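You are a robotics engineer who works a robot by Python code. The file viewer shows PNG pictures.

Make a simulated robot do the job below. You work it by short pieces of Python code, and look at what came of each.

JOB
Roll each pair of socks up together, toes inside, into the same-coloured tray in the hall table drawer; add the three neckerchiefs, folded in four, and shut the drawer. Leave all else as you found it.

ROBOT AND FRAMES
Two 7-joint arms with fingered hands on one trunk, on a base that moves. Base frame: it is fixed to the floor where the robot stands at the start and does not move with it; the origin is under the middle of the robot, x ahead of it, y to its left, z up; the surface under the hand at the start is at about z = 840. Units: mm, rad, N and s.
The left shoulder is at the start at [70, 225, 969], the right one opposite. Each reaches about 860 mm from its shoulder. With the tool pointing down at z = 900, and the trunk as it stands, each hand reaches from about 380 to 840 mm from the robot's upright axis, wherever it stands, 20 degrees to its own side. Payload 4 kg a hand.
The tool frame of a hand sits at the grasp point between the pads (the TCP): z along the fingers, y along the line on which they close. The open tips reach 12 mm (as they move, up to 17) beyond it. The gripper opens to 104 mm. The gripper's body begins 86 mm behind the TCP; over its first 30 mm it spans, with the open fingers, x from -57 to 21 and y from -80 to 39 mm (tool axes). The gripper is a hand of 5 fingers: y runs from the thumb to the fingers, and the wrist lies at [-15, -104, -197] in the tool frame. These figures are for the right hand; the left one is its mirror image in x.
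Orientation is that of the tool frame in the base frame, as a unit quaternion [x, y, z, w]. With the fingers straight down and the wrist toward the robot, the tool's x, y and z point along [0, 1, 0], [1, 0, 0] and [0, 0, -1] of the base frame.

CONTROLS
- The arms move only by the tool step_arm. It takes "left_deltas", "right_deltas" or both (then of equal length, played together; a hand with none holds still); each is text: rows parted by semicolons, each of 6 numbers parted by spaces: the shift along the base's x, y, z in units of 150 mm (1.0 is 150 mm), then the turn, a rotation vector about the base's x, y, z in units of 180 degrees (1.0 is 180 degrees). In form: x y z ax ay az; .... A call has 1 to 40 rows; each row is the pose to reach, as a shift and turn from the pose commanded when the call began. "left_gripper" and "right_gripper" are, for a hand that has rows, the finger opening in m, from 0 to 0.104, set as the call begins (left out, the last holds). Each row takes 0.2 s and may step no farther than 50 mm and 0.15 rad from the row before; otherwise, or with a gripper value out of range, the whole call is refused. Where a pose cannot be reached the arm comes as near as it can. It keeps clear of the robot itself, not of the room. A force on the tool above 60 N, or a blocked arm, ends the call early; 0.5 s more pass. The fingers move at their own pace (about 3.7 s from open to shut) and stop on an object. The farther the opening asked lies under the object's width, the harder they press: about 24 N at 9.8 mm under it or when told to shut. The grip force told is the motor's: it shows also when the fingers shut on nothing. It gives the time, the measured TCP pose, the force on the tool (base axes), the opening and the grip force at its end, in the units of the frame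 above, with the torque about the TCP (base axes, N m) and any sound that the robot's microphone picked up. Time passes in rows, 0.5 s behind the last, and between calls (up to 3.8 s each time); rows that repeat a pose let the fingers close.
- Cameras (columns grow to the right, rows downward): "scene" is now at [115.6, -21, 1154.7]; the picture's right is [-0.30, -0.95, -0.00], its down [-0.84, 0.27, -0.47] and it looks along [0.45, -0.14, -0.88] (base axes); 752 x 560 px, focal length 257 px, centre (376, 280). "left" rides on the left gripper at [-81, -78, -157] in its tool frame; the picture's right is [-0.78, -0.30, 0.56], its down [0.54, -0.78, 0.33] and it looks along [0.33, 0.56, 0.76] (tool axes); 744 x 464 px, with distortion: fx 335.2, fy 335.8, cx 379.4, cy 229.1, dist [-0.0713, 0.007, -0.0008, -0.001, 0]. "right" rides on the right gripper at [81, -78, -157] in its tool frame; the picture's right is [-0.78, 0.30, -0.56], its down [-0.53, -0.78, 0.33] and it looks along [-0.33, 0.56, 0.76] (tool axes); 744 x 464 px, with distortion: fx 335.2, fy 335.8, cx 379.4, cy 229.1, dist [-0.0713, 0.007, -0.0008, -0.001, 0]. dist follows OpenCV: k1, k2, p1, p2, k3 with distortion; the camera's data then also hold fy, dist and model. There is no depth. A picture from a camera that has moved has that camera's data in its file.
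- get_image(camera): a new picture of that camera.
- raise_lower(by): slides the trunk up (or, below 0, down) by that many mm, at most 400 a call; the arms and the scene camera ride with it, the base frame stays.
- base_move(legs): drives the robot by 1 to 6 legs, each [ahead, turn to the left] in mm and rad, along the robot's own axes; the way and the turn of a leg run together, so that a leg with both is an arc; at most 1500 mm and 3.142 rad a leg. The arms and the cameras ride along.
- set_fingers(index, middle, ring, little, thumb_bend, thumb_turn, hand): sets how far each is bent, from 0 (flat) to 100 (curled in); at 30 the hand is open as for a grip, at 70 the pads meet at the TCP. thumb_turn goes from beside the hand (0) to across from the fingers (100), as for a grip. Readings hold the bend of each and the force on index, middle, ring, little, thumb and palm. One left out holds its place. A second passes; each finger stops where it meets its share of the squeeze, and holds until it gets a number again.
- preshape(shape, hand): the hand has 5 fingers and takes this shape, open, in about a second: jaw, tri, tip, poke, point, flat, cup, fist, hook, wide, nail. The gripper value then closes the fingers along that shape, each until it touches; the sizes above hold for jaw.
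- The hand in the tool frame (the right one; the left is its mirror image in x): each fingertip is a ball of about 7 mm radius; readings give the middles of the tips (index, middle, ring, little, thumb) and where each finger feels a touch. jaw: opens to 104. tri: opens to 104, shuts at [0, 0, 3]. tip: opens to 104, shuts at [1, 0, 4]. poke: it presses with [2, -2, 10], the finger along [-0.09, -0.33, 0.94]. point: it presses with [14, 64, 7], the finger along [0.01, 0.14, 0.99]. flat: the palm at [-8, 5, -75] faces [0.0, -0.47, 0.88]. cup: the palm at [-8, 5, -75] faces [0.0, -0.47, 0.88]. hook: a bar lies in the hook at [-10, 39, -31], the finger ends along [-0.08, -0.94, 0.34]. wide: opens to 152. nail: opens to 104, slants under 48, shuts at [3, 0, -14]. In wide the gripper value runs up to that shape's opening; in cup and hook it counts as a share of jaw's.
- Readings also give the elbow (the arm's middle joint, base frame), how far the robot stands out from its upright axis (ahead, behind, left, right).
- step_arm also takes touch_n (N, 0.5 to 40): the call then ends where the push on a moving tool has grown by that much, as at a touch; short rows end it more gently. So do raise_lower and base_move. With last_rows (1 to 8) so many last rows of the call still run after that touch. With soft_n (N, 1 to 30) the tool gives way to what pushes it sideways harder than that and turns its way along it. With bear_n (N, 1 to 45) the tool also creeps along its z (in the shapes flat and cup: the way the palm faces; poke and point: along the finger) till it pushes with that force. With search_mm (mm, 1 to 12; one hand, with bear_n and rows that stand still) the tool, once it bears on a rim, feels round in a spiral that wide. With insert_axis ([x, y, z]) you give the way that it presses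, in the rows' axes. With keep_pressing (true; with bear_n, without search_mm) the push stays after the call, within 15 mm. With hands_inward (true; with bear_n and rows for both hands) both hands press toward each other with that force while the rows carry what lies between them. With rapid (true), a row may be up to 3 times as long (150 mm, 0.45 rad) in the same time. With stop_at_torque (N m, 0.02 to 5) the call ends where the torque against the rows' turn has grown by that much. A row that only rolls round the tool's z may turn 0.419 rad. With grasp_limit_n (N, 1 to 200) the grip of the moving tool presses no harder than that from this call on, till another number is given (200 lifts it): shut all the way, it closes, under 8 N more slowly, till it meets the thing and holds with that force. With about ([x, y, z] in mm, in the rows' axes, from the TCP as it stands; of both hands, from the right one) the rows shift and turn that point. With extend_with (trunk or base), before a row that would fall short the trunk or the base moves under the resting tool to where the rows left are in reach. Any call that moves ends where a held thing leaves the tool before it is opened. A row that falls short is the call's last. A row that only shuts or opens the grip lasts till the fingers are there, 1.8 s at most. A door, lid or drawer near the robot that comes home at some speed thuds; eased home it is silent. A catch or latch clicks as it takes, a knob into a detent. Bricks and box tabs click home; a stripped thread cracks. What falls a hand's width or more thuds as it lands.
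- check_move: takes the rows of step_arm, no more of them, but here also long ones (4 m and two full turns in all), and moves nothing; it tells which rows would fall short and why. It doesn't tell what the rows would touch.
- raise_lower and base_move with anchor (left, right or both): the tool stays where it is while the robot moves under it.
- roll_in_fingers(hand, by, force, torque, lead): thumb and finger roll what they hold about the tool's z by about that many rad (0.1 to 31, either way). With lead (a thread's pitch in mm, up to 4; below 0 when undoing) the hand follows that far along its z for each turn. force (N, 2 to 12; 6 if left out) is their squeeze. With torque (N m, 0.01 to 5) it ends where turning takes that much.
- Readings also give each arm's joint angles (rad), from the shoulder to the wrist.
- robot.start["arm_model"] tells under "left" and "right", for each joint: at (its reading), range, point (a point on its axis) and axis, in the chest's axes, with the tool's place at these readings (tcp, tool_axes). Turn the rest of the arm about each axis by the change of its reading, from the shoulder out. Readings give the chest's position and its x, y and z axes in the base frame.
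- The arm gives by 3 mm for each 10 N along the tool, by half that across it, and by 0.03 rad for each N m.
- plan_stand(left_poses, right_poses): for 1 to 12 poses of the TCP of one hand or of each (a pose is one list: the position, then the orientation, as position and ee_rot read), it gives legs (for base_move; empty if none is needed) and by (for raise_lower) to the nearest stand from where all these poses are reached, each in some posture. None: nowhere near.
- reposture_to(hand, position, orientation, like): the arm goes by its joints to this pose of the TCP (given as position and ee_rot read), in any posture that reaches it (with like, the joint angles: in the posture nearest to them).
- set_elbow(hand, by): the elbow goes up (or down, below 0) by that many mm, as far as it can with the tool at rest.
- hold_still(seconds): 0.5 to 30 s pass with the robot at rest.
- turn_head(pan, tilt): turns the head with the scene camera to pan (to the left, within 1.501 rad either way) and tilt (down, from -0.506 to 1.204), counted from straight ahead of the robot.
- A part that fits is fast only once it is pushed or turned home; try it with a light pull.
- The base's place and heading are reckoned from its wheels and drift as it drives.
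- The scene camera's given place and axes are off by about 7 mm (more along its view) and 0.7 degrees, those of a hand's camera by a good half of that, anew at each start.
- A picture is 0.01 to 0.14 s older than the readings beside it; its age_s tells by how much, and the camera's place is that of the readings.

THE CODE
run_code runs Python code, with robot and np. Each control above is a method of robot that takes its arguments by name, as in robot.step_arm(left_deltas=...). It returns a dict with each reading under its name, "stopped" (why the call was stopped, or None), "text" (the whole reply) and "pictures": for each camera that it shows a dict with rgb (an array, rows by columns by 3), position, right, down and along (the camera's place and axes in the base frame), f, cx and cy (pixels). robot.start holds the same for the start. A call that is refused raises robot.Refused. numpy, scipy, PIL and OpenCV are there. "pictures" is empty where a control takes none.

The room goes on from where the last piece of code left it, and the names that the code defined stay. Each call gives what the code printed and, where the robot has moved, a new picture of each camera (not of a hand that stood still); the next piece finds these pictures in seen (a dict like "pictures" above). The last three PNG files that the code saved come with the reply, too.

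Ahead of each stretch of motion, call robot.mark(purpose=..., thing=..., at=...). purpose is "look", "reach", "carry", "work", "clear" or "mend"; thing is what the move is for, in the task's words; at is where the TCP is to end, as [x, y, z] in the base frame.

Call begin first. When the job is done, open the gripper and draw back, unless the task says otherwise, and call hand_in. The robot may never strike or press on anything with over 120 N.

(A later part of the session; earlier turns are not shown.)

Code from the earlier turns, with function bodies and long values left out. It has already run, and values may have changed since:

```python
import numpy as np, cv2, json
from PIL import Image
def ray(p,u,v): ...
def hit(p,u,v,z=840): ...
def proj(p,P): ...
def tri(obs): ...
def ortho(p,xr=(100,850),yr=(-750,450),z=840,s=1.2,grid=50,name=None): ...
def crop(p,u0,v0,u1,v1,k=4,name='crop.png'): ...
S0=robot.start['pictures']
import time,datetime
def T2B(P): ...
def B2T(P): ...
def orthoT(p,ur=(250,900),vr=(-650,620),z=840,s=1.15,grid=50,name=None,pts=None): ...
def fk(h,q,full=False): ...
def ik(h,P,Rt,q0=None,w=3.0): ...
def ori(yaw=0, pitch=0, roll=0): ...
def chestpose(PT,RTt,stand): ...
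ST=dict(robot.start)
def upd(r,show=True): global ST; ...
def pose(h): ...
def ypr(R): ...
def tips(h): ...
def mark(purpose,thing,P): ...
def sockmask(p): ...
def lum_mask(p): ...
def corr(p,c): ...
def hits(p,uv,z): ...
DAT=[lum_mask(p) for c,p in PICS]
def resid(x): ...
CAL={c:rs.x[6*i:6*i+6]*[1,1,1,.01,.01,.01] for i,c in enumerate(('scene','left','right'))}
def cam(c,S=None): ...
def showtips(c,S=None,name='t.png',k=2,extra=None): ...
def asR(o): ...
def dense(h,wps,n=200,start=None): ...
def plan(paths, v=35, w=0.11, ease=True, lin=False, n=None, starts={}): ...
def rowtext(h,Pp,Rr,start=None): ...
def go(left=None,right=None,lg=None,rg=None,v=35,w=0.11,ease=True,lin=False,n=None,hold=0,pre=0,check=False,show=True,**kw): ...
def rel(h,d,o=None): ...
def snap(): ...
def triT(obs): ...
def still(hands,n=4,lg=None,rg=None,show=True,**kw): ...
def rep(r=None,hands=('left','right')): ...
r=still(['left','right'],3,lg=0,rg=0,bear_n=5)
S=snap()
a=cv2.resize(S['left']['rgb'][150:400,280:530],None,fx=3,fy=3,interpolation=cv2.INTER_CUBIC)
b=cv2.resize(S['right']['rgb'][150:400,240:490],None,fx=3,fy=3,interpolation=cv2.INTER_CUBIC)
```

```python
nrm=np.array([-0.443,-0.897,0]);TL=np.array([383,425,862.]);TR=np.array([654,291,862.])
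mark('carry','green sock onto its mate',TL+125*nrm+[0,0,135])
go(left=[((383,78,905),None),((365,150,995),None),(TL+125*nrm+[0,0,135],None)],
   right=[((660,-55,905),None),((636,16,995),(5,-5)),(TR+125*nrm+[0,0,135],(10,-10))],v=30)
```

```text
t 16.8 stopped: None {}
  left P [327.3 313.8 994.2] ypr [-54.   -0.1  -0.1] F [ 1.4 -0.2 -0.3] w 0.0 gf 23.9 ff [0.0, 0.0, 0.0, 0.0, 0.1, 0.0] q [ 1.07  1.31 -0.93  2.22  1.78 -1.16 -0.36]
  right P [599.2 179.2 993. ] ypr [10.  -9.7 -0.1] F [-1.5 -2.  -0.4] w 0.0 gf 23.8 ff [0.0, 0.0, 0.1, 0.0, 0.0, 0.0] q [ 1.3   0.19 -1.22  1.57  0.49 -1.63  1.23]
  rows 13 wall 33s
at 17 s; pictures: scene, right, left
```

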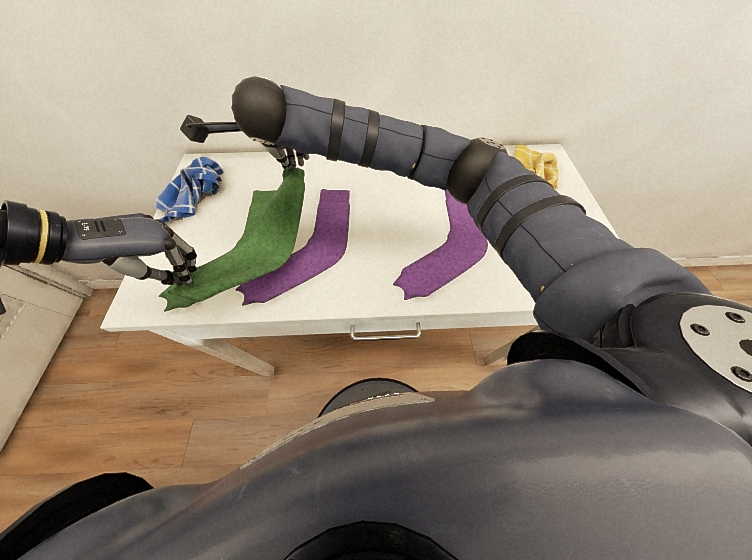

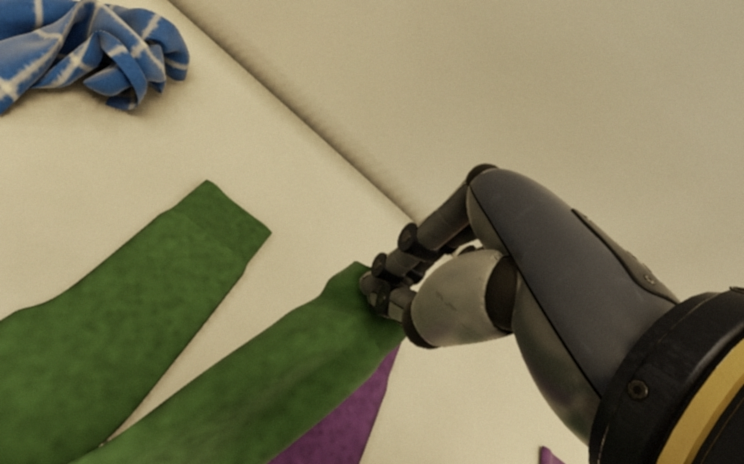

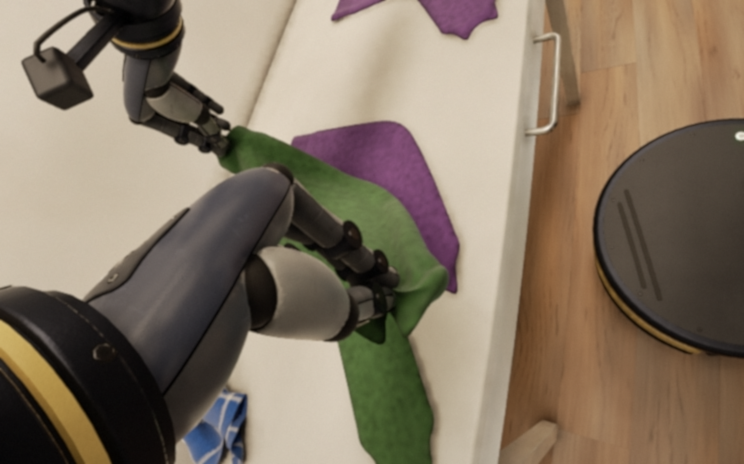

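```python
print(triT([(cam('left'),400,200),(cam('scene'),283,265)]))
mark('carry','green sock onto its mate',TL+[0,0,0])
go(left=[(TL+100*nrm+[0,0,85],None),(TL+55*nrm+[0,0,45],None)],
   right=[(TR+100*nrm+[0,0,85],(10,-15)),(TR+55*nrm+[0,0,45],(10,-20))],v=22)
```

```text
(array([418.9, 201.2, 870.1]), array([5.1, 5.1]))
t 18.7 stopped: None {}
  left P [359.6 375.1 907. ] ypr [-54.    0.   -0.1] F [-0.5 -0.3  1.1] w 0.0 gf 23.7 ff [0.0, 0.1, 0.0, 0.0, 0.1, 0.0] q [ 0.92  1.3  -1.04  1.97  1.78 -1.02 -0.69]
  right P [629.6 241.2 906.7] ypr [  9.9 -20.3   0.4] F [-3.7 -1.   1.4] w 0.0 gf 23.8 ff [0.0, 0.1, 0.1, 0.0, 0.0, 0.0] q [ 1.18  0.03 -1.39  1.29  0.18 -1.37  1.39]
  rows 7 wall 19s
at 19 s; pictures: scene, right, left
```

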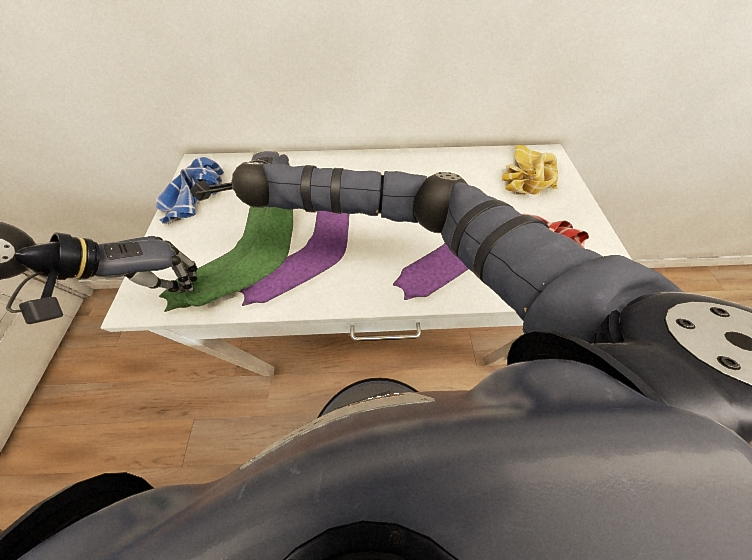

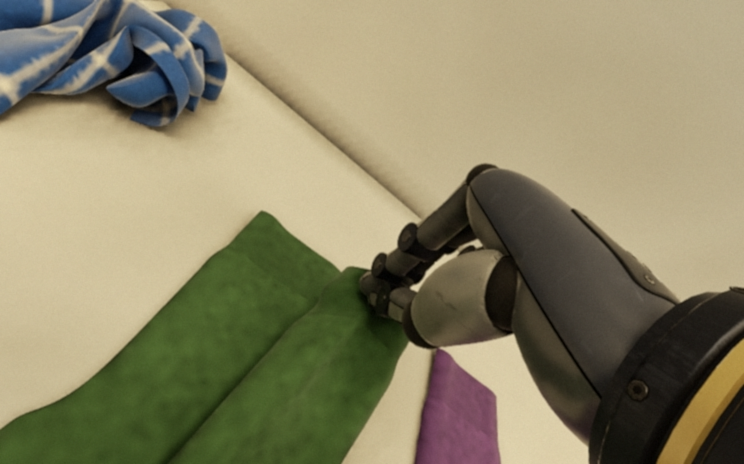

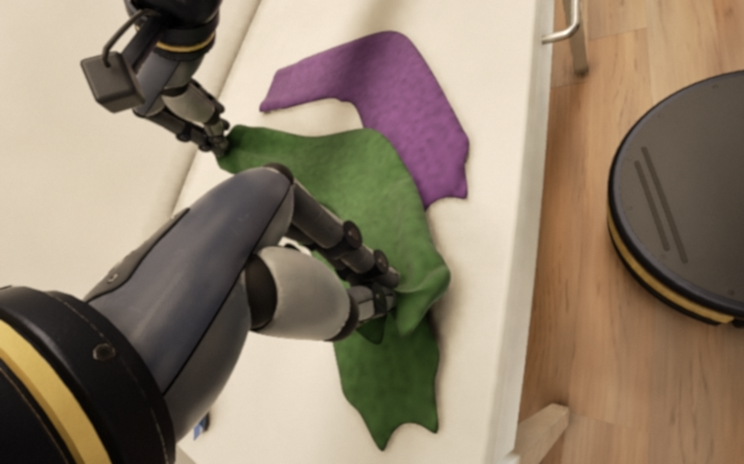

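```python
# outlines of the socks as they lay at the start (table frame)
p=corr(S0['scene'],CAL['scene']);OUT0=B2T(hits(p,DAT[0][1],840))
def multi(ur,vr,z=842,s=2.0,cams=('scene','left','right'),pts=None,S=None,name='o.png',grid=20):
    S=S or snap()
    ims=[orthoT(cam(c,S),ur,vr,z=z,s=s,grid=grid) for c in cams]
    if pts is not None:
        for im in ims:
            for q in pts: cv2.circle(im,(int(round((vr[1]-q[1])*s)),int(round((ur[1]-q[0])*s))),1,(255,255,0),-1)
    Image.fromarray(np.hstack(ims)).save(name)
multi((320,730),(150,500),s=1.8,pts=OUT0,grid=50)
```

```text
at 19 s; pictures: o.png
```

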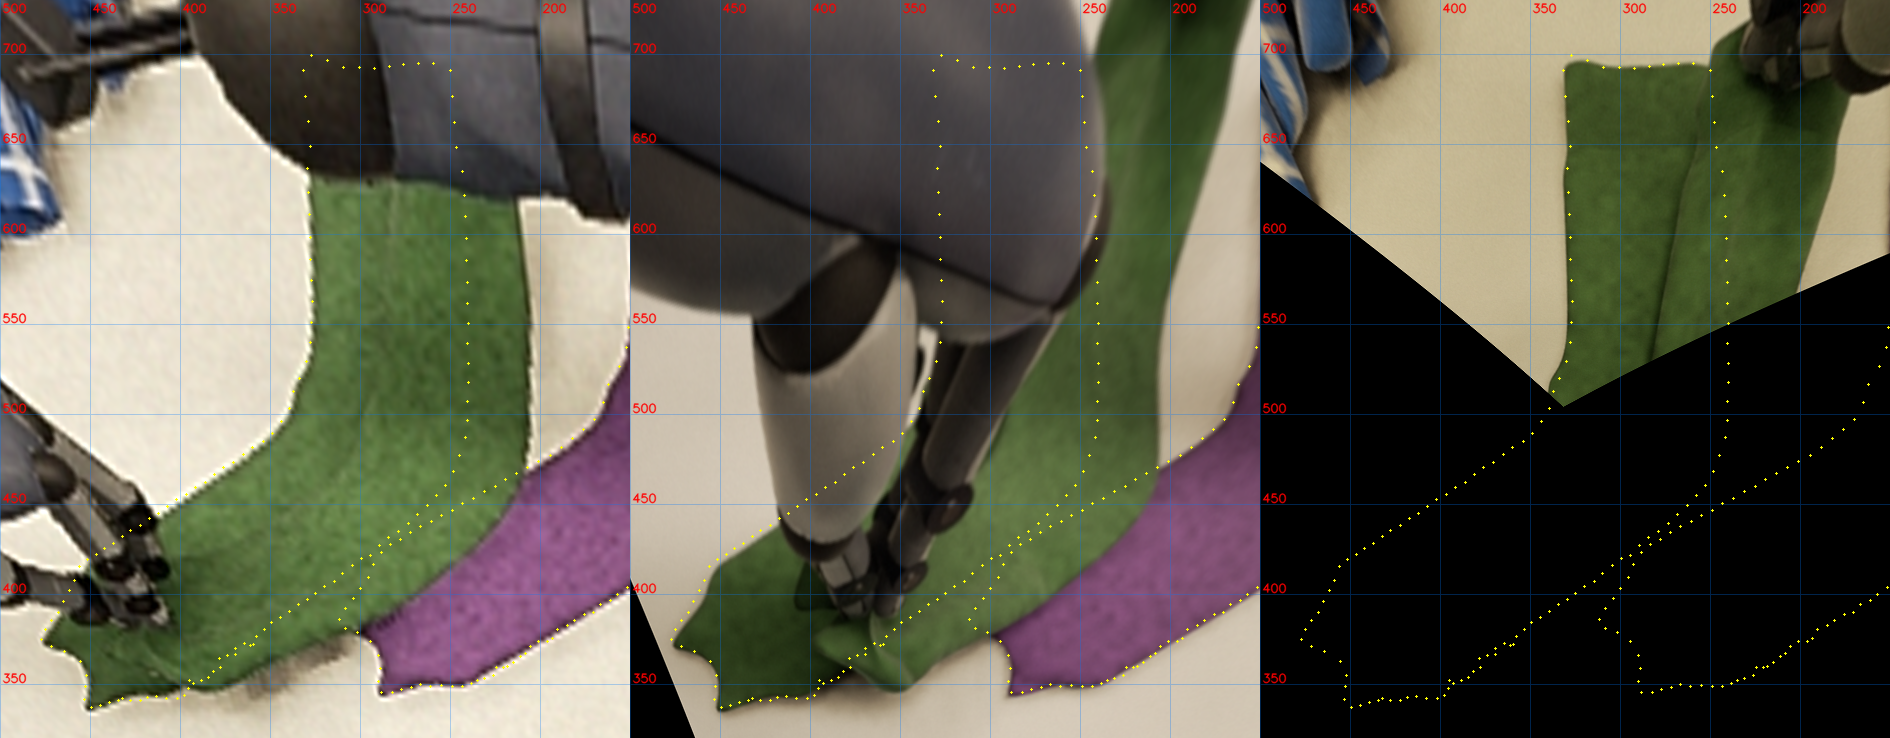

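```python
go(left=[(TL+10*nrm+[0,0,48],None),(TL+[0,0,4],None)],
   right=[(TR+10*nrm+[0,0,48],(8,-22)),(TR+[0,0,4],(5,-22))],v=18)
multi((320,730),(150,500),s=1.8,pts=OUT0,grid=50)
```

```text
t 20.9 stopped: None {}
  left P [382.5 424.5 865.6] ypr [-54.    0.   -0.1] F [0.6 0.3 0.8] w 0.0 gf 24.6 ff [0.0, 0.0, 0.0, 0.0, 0.1, 0.0] q [ 0.87  1.24 -1.03  1.74  1.84 -1.03 -0.91]
  right P [654.3 291.  866.6] ypr [  5.5 -22.   -0.3] F [-2.7 -0.9  0.7] w 0.0 gf 24.3 ff [0.1, 0.1, 0.0, 0.1, 0.1, 0.0] q [ 1.2  -0.23 -1.49  0.8   0.16 -1.2   1.49]
  rows 7 wall 32s
at 21 s; pictures: scene, right, left, o.png
```

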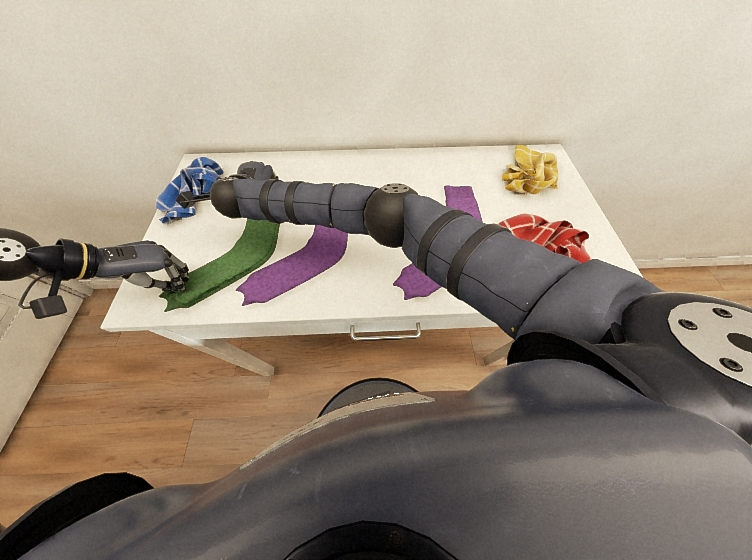

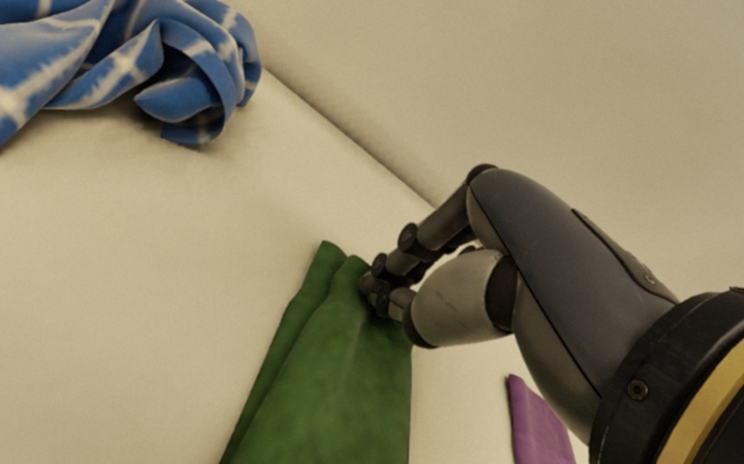

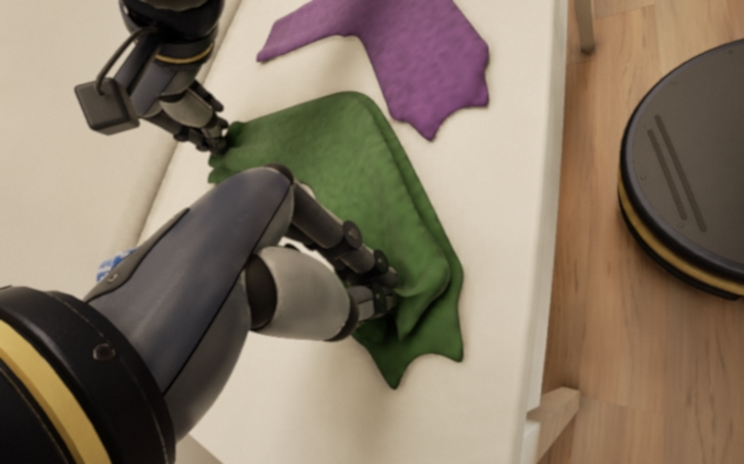

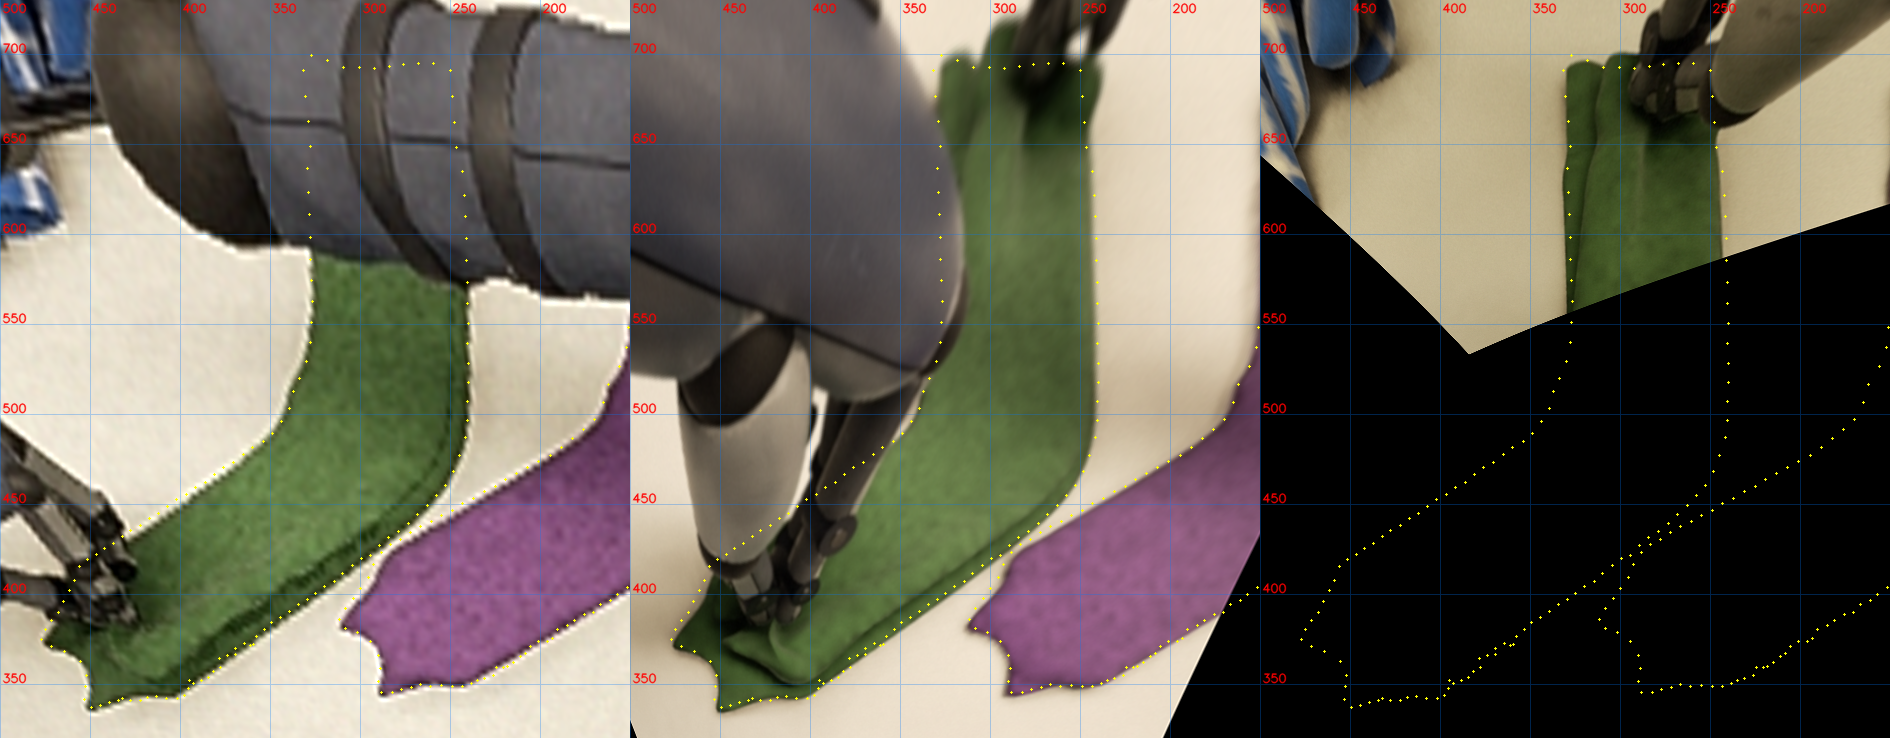

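```python
mark('clear','green socks',(380,430,905))
go(left=[rel('left',(-2,2,-4))],right=[rel('right',(5,0,-2))],lg=30,rg=22,n=4,ease=False)
go(left=[((376,434,900),None)],right=[((650,270,915),(5,-15))],v=20)
```

```text
t 22.1 stopped: None {}
  left P [380.3 426.6 862.2] ypr [-54.   0.   0.] F [1.  0.2 0.5] w 31.2 gf 0.0 ff [0.0, 0.0, 0.0, 0.1, 0.0, 0.0] q [ 0.86  1.24 -1.04  1.74  1.84 -1.02 -0.92]
  right P [659. 291. 865.] ypr [  5.5 -22.   -0.3] F [-1.8 -2.5  0.1] w 19.5 gf 0.0 ff [0.0, 0.0, 0.0, 0.0, 0.1, 0.0] q [ 1.2  -0.24 -1.48  0.77  0.16 -1.18  1.48]
  rows 4 wall 21s
t 23.6 stopped: None {}
  left P [376.2 434.4 900.1] ypr [-54.   0.   0.] F [-0.4 -0.1 -0.2] w 31.2 gf 0.0 ff [0.1, 0.0, 0.0, 0.1, 0.0, 0.1] q [ 0.91  1.28 -1.    1.76  1.88 -1.1  -0.9 ]
  right P [650.1 269.  914.6] ypr [  4.8 -15.    0.1] F [-4.3  1.3 -1.9] w 19.5 gf 0.0 ff [0.0, 0.0, 0.0, 0.0, 0.1, 0.1] q [ 1.32 -0.13 -1.47  0.98  0.4  -1.32  1.41]
  rows 5 wall 12s
at 24 s; pictures: scene, right, left
```

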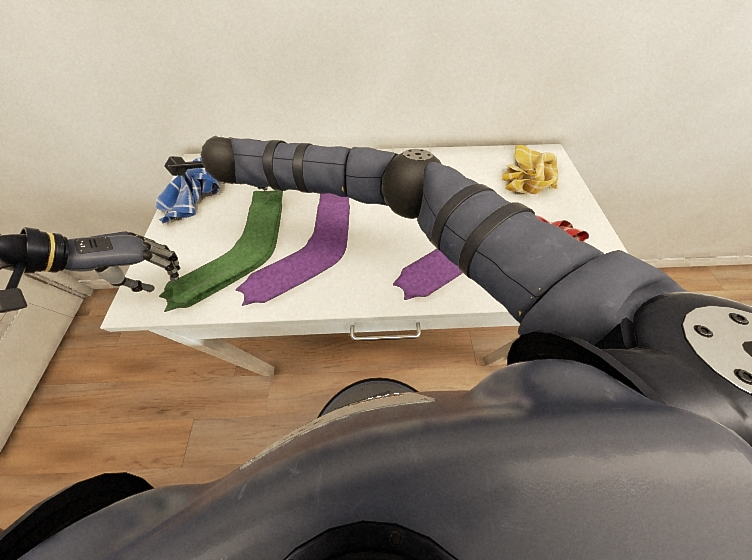

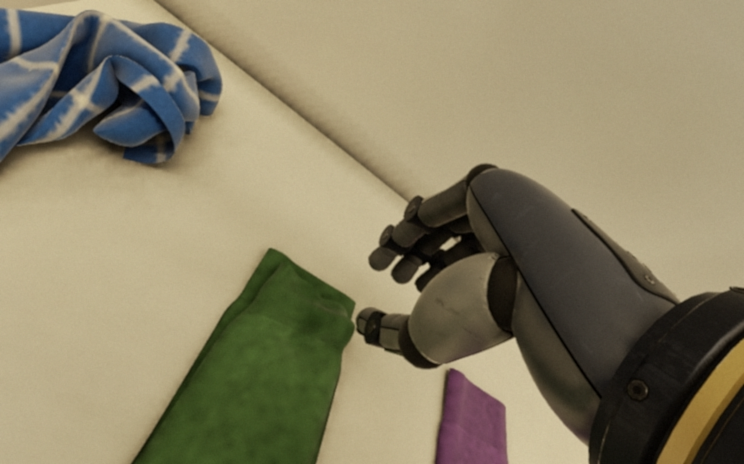

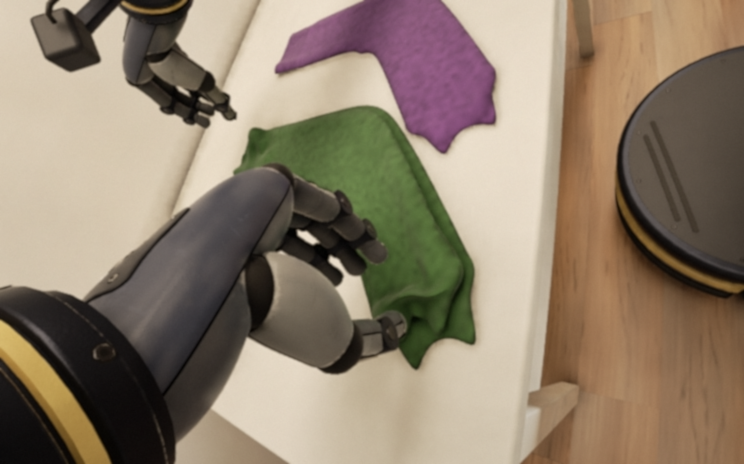

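```python
S=snap()
a=cv2.resize(S['left']['rgb'][200:400,320:520],None,fx=4,fy=4,interpolation=cv2.INTER_CUBIC)
b=cv2.resize(S['right']['rgb'][220:420,190:390],None,fx=4,fy=4,interpolation=cv2.INTER_CUBIC)
Image.fromarray(np.hstack([a,b])).save('z.png')
multi((320,520),(300,500),s=4,cams=('scene','left'),pts=OUT0,S=S)
```

```text
at 24 s; pictures: z.png, o.png
```

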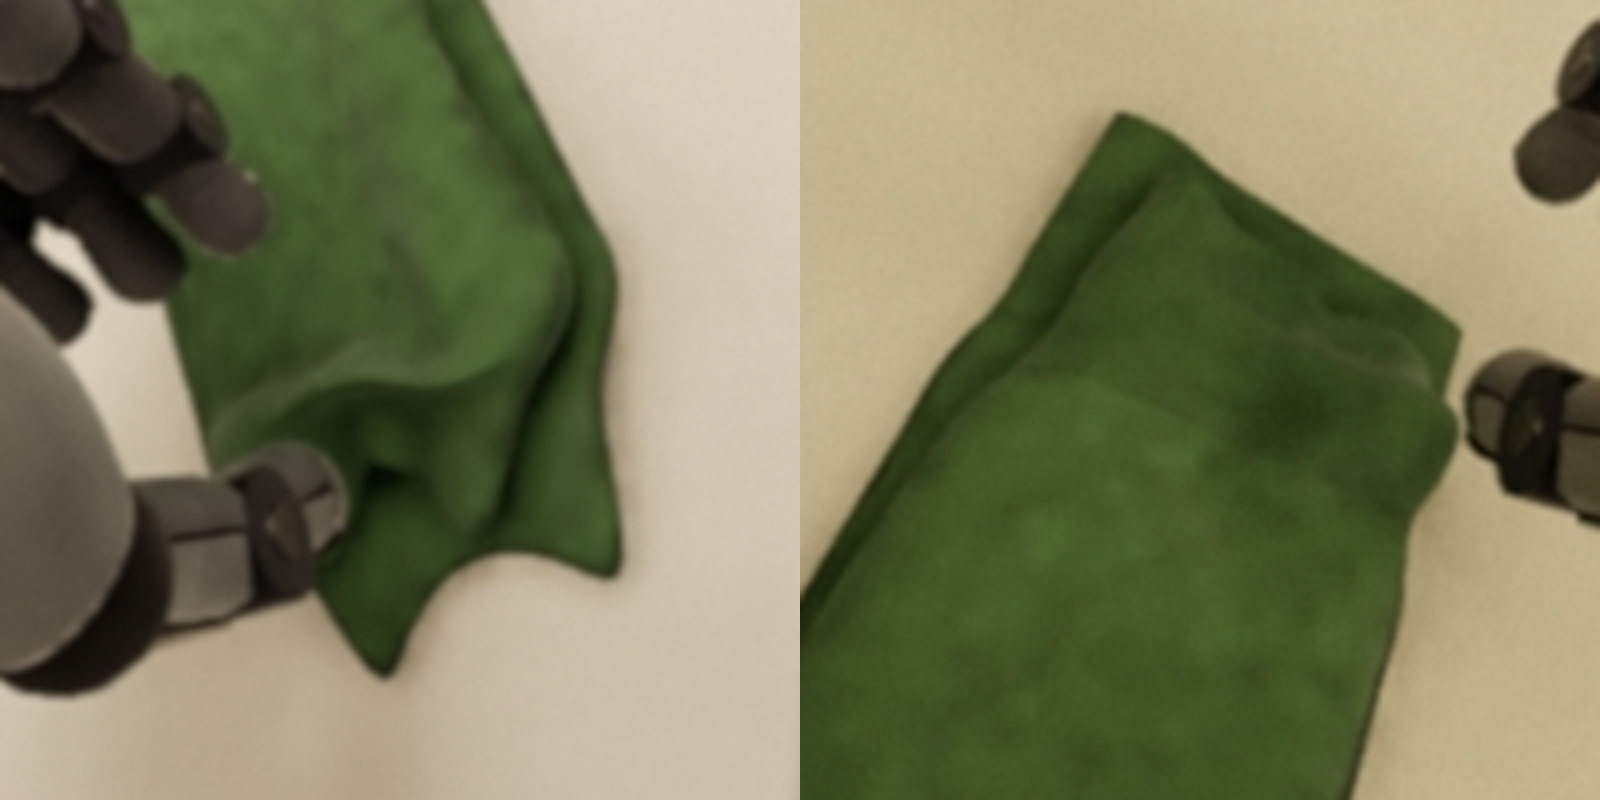

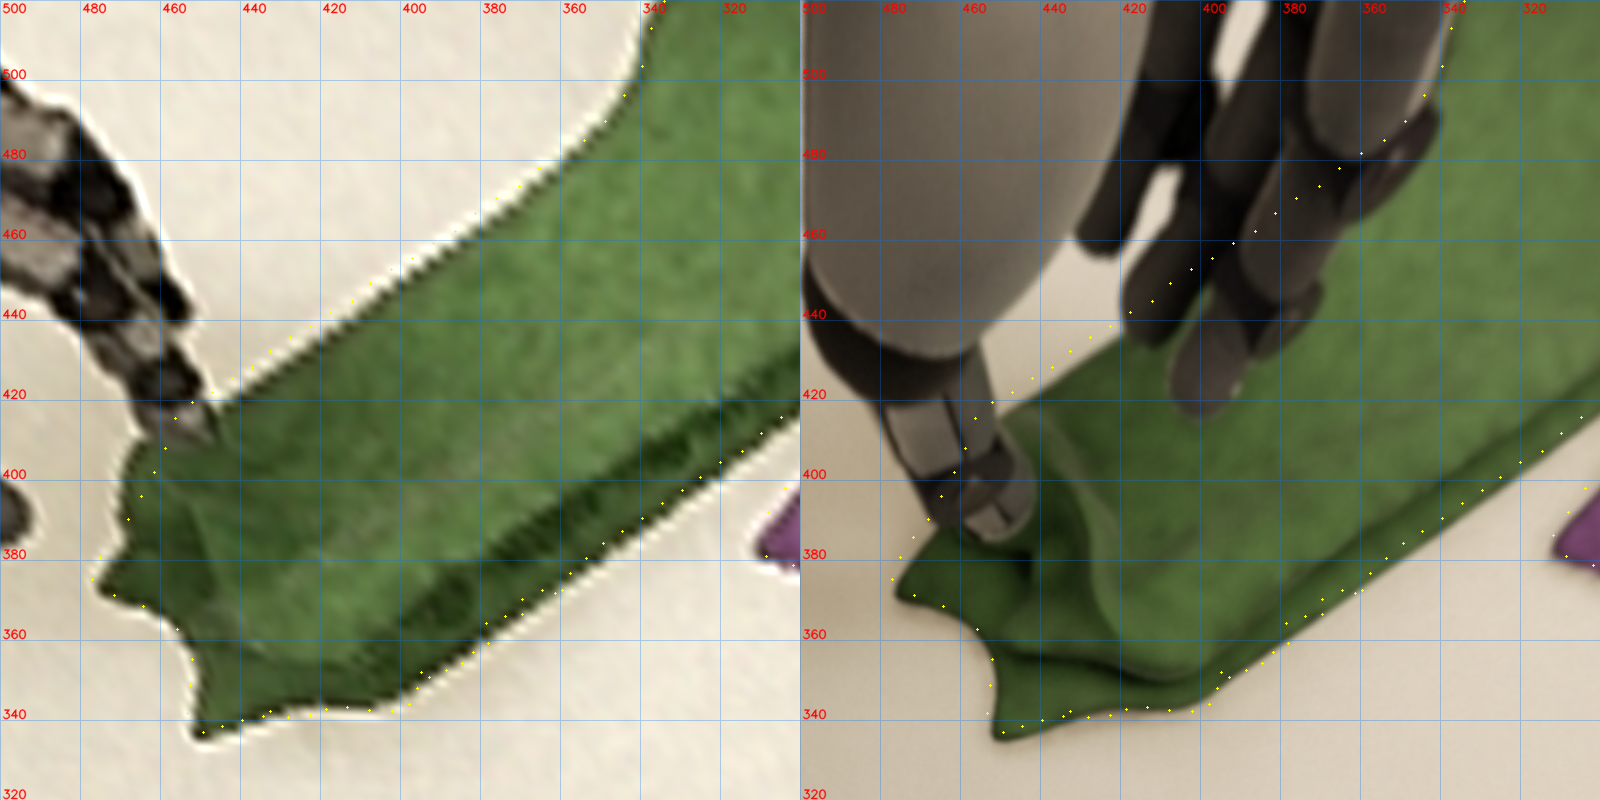

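```python
def dirv(yaw): return np.array([np.cos(np.radians(yaw)),np.sin(np.radians(yaw)),0])
N0=np.array([361,456,0.]);YF=-54;d=dirv(YF);lf=dirv(YF+90)
def SP(s,z,l=0): return N0+d*s+lf*l+[0,0,z]
mark('reach','toes of the green socks',SP(12,856,-2))
go(left=[(SP(12,880,-2),(YF,-6)),(SP(12,863,-2),(YF,-6))],right=[((600,170,935),(35,-22)),((545,90,935),(65,-28))],lg=38,rg=36,v=35)
r=still(['left'],5,bear_n=6)
print(tips('left').round(1))
```

```text
t 26.5 stopped: None {}
  left P [366.4 445.  862.5] ypr [-54.   -5.9  -0.2] F [-0.9 -0.4  0.7] w 37.8 gf 0.0 ff [0.0, 0.0, 0.0, 0.1, 0.1, 0.1] q [ 0.77  1.32 -0.99  1.7   2.04 -0.97 -1.13]
  right P [544.9  90.3 935.2] ypr [ 64.7 -28.    0.2] F [-1.3  0.7  0.3] w 33.1 gf 0.1 ff [0.1, 0.0, 0.0, 0.0, 0.0, 0.1] q [ 1.38  0.89 -1.69  1.97  0.62 -0.33  0.81]
  rows 12 wall 10s
t 27.8 stopped: None {'left_mean force': [-0.13, 0.05, 1.32], 'right_mean force': [-0.77, 0.45, 0.17]}
  left P [367.  444.5 855.8] ypr [-54.   -5.9  -0.2] F [0.2 0.1 1.2] w 37.8 gf 0.0 ff [0.1, 0.0, 0.1, 0.1, 0.0, 0.0] q [ 0.76  1.31 -1.    1.69  2.04 -0.96 -1.14]
  wall 13s
[[377.8 420.6 855. ]
 [391.3 430.1 854.3]
 [405.3 440.2 859.2]
 [417.3 448.6 870.4]
 [351.3 466.1 850.4]]
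at 28 s; pictures: scene, right, left
```

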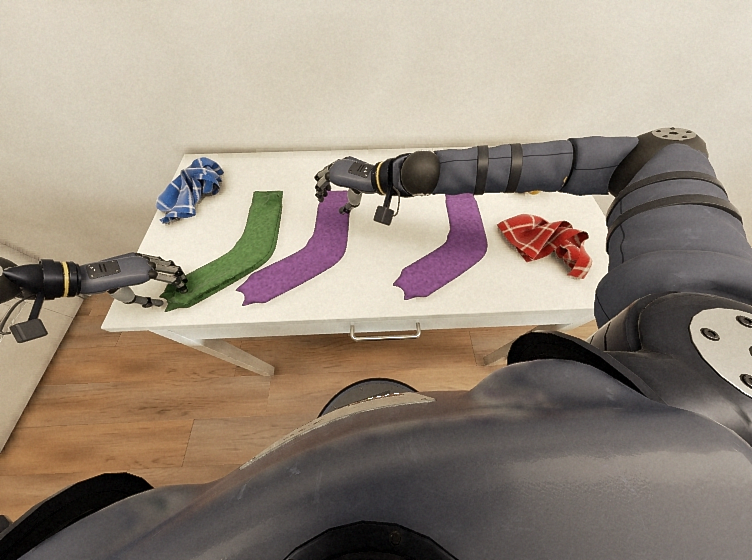

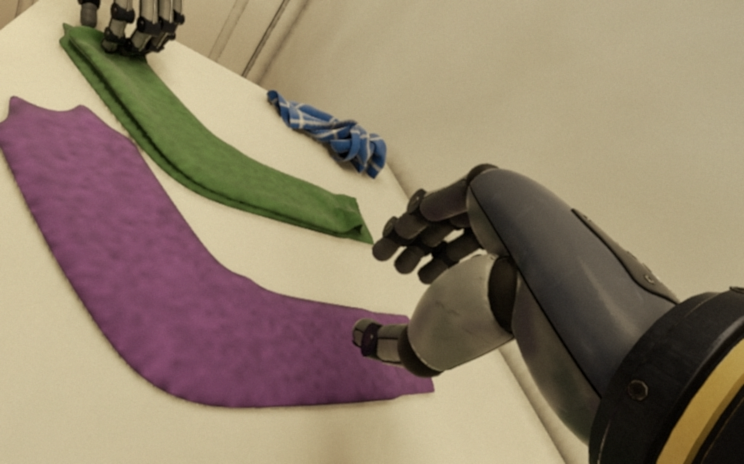

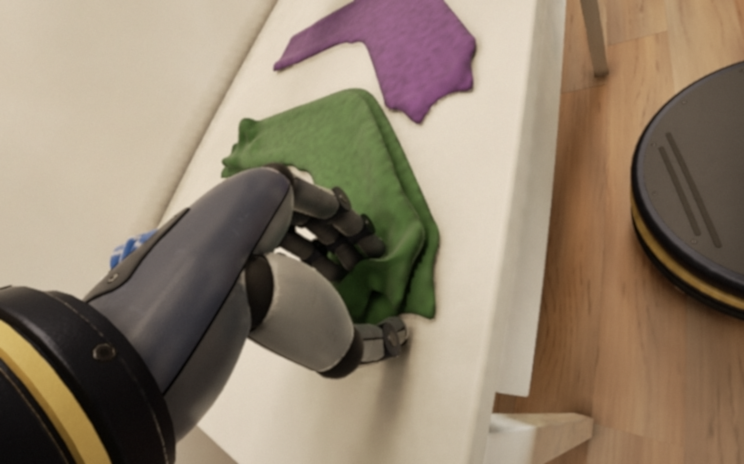

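```python
mark('work','toes of the green socks',SP(33,853,-2))
go(left=[(SP(16,853,-2),(YF,-4)),(SP(34,851.5,-2),(YF,-1))],lg=0,n=7,ease=False,lin=True,bear_n=5)
def zoom(S=None,name='z.png',box=(280,130,540,390),sc=None,rb=None):
    S=S or snap();ims=[]
    def cz(im,b): return cv2.resize(im[b[1]:b[3],b[0]:b[2]],(700,700),interpolation=cv2.INTER_CUBIC)
    ims.append(cz(S['left']['rgb'],box))
    P=T2B(pose('left')[0]) if sc is None else T2B(sc)
    for c,r in (('scene',55),('right',90)):
        u,v=proj(cam(c,S),P);h,w=S[c]['rgb'].shape[:2]
        if -r<u<w+r and -r<v<h+r:
            u=int(np.clip(u,r,w-r));v=int(np.clip(v,r,h-r));ims.append(cz(S[c]['rgb'],(u-r,v-r,u+r,v+r)))
    Image.fromarray(np.hstack(ims)).save(name);return S
S=zoom()
```

```text
t 29.7 stopped: None {}
  left P [379.8 427.2 854.5] ypr [-54.   -1.2   0.2] F [0.1 1.2 5.9] w 0.0 gf 16.0 ff [0.1, 0.1, 0.0, 0.0, 0.1, 0.1] q [ 0.82  1.24 -1.02  1.73  1.86 -0.99 -0.97]
  rows 7 wall 31s
at 30 s; pictures: scene, left
```

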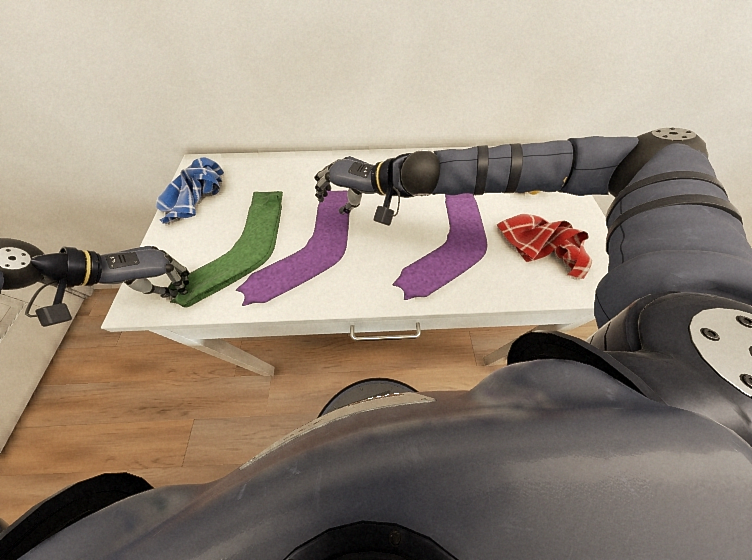

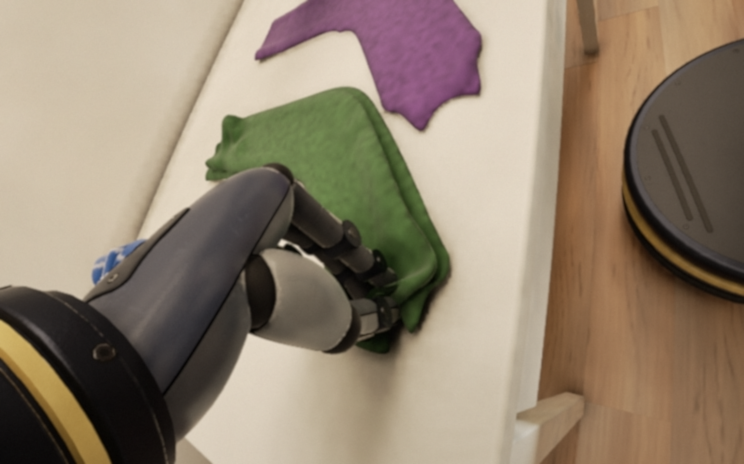

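View /workdir/runs/start0/z.png

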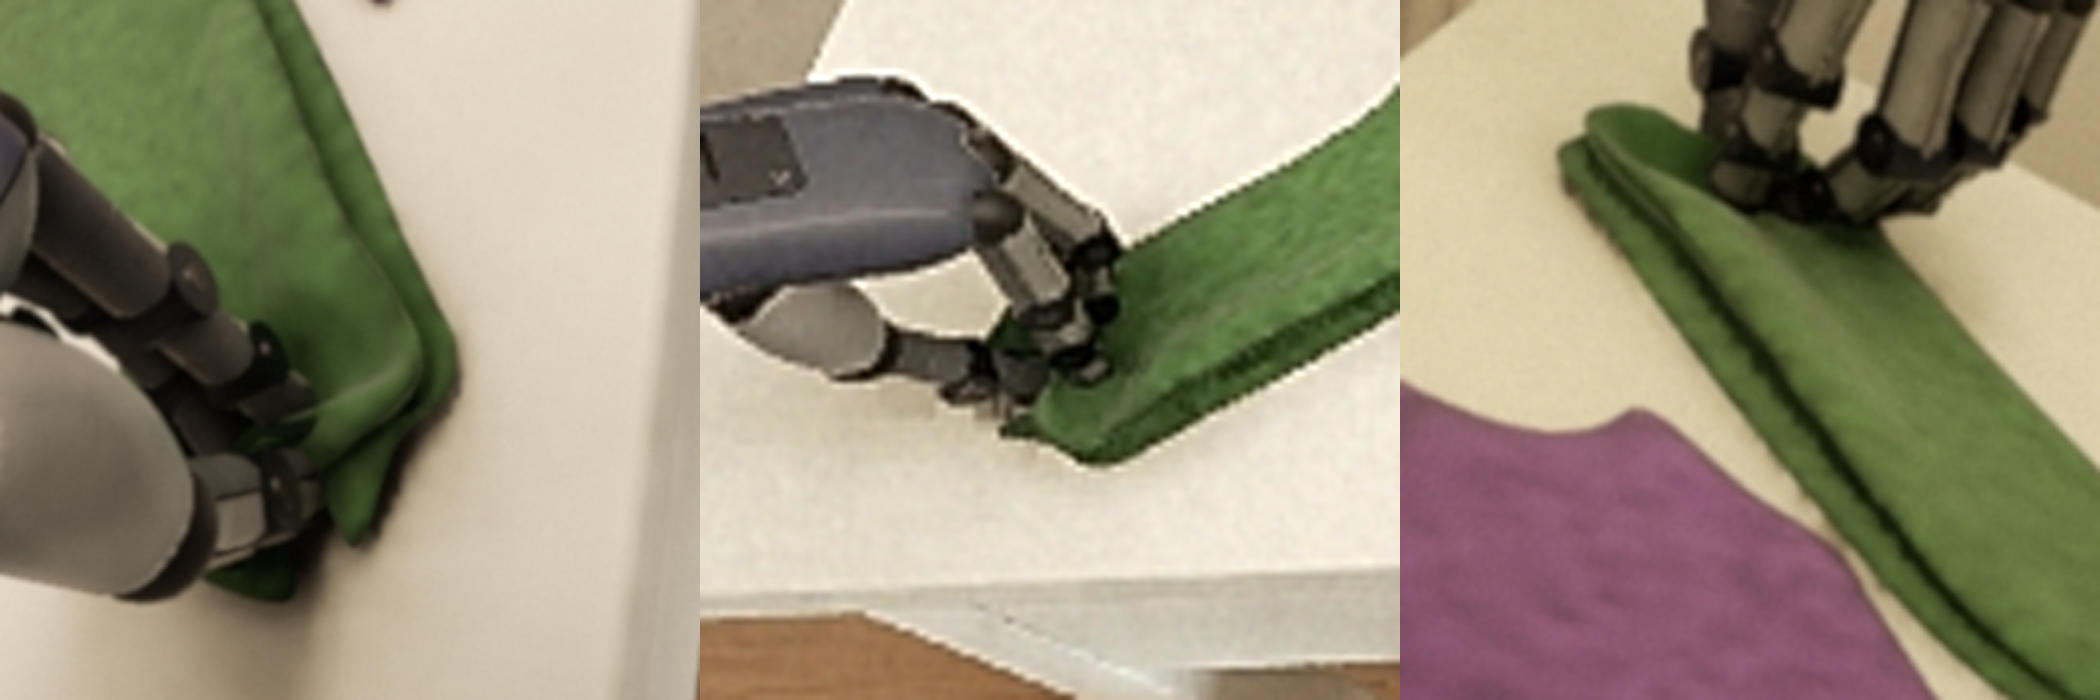

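```python
def zoom(S=None,name='z.png',box=(280,130,540,390),sc=None,h='left',r1=55,r2=90):
    S=S or snap();ims=[]
    def cz(im,b): return cv2.resize(im[b[1]:b[3],b[0]:b[2]],(600,600),interpolation=cv2.INTER_CUBIC)
    if h=='right': box=(759-box[2],box[1],759-box[0],box[3])
    ims.append(cz(S[h]['rgb'],box))
    P=T2B(pose(h)[0]) if sc is None else T2B(sc)
    for c,r in (('scene',r1),('right' if h=='left' else 'left',r2)):
        u,v=proj(cam(c,S),P);hh,w=S[c]['rgb'].shape[:2]
        if -r<u<w+r and -r<v<hh+r:
            u=int(np.clip(u,r,w-r));v=int(np.clip(v,r,hh-r));ims.append(cz(S[c]['rgb'],(u-r,v-r,u+r,v+r)))
    Image.fromarray(np.hstack(ims)).save(name);return S
mark('work','roll the green socks',SP(105,876,-2))
go(left=[(SP(45,882,-2),(YF,10)),(SP(72,896,-2),(YF,28))],v=14,w=0.1)
S=zoom()
```

```text
t 31.5 stopped: None {}
  left P [401.7 395.9 893.9] ypr [-53.7  28.3  -0. ] F [1.4 0.8 0.3] w 0.0 gf 23.5 ff [0.1, 0.0, 0.0, 0.0, 0.0, 0.0] q [ 1.15  0.93 -1.17  1.75  1.4  -1.53 -0.45]
  rows 7 wall 24s
at 32 s; pictures: scene, left, z.png
```

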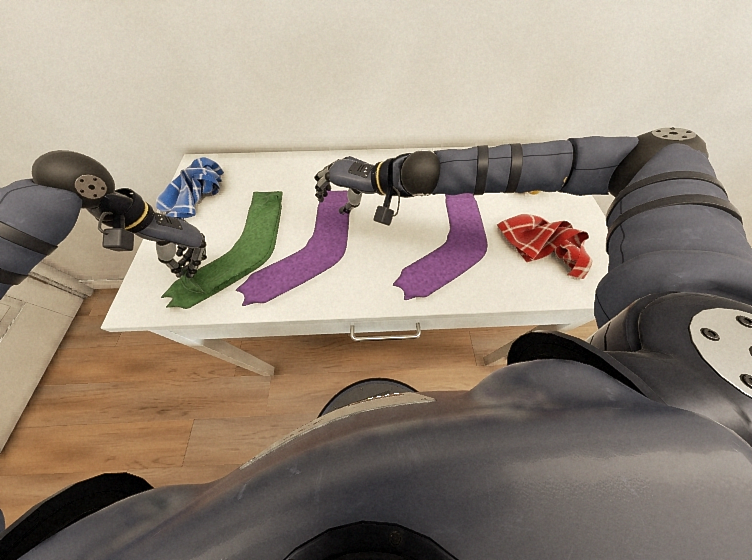

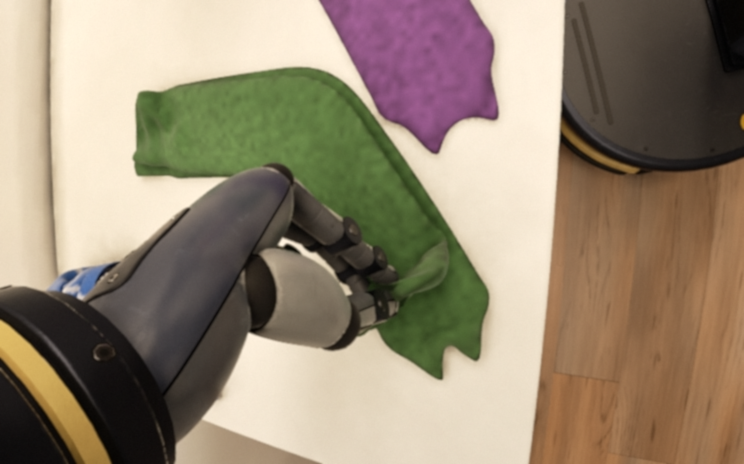

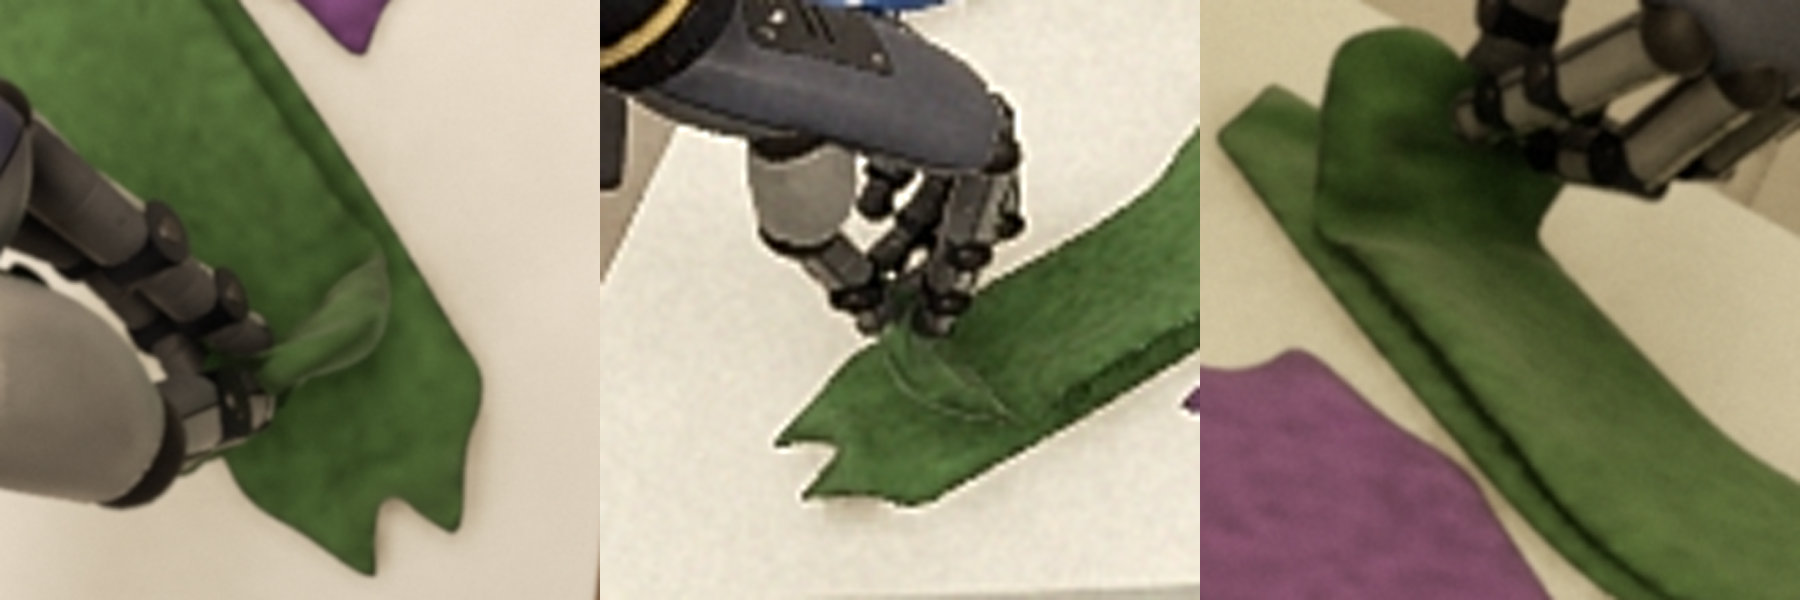

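```python
go(left=[(SP(92,890,-2),(YF,38)),(SP(104,876,-2),(YF,45))],v=14,w=0.1)
S=zoom(name='z1.png')
mark('clear','green socks',SP(100,915,-2))
go(left=[(SP(110,879,-2),(YF,45))],lg=24,n=4,ease=False)
go(left=[(SP(125,900,-2),(YF,40)),(SP(95,925,-2),(YF,20))],v=20,w=0.12)
S=zoom(sc=SP(80,850))
```

```text
t 33.0 stopped: None {}
  left P [419.9 371.  875.3] ypr [-54.1  44.9  -0.2] F [ 2.5 -0.1  1.1] w 0.0 gf 24.4 ff [0.1, 0.0, 0.1, 0.1, 0.0, 0.1] q [ 1.22  0.68 -1.31  1.59  1.25 -1.74 -0.34]
  rows 5 wall 15s
t 34.2 stopped: None {}
  left P [424.5 366.  879.1] ypr [-54.1  44.7  -0.1] F [ 2.9  0.4 -0.5] w 22.6 gf 0.0 ff [0.1, 0.1, 0.1, 0.1, 0.0, 0.0] q [ 1.23  0.66 -1.31  1.58  1.26 -1.74 -0.34]
  rows 4 wall 11s
t 35.8 stopped: None {}
  left P [414.6 378.7 925.8] ypr [-54.2  20.2   0.1] F [ 1.8 -0.4  0.1] w 23.0 gf 0.1 ff [0.0, 0.0, 0.0, 0.0, 0.0, 0.0] q [ 1.16  0.95 -1.09  1.77  1.49 -1.49 -0.46]
  rows 6 wall 10s
at 36 s; pictures: scene, left, z1.png, z.png
```

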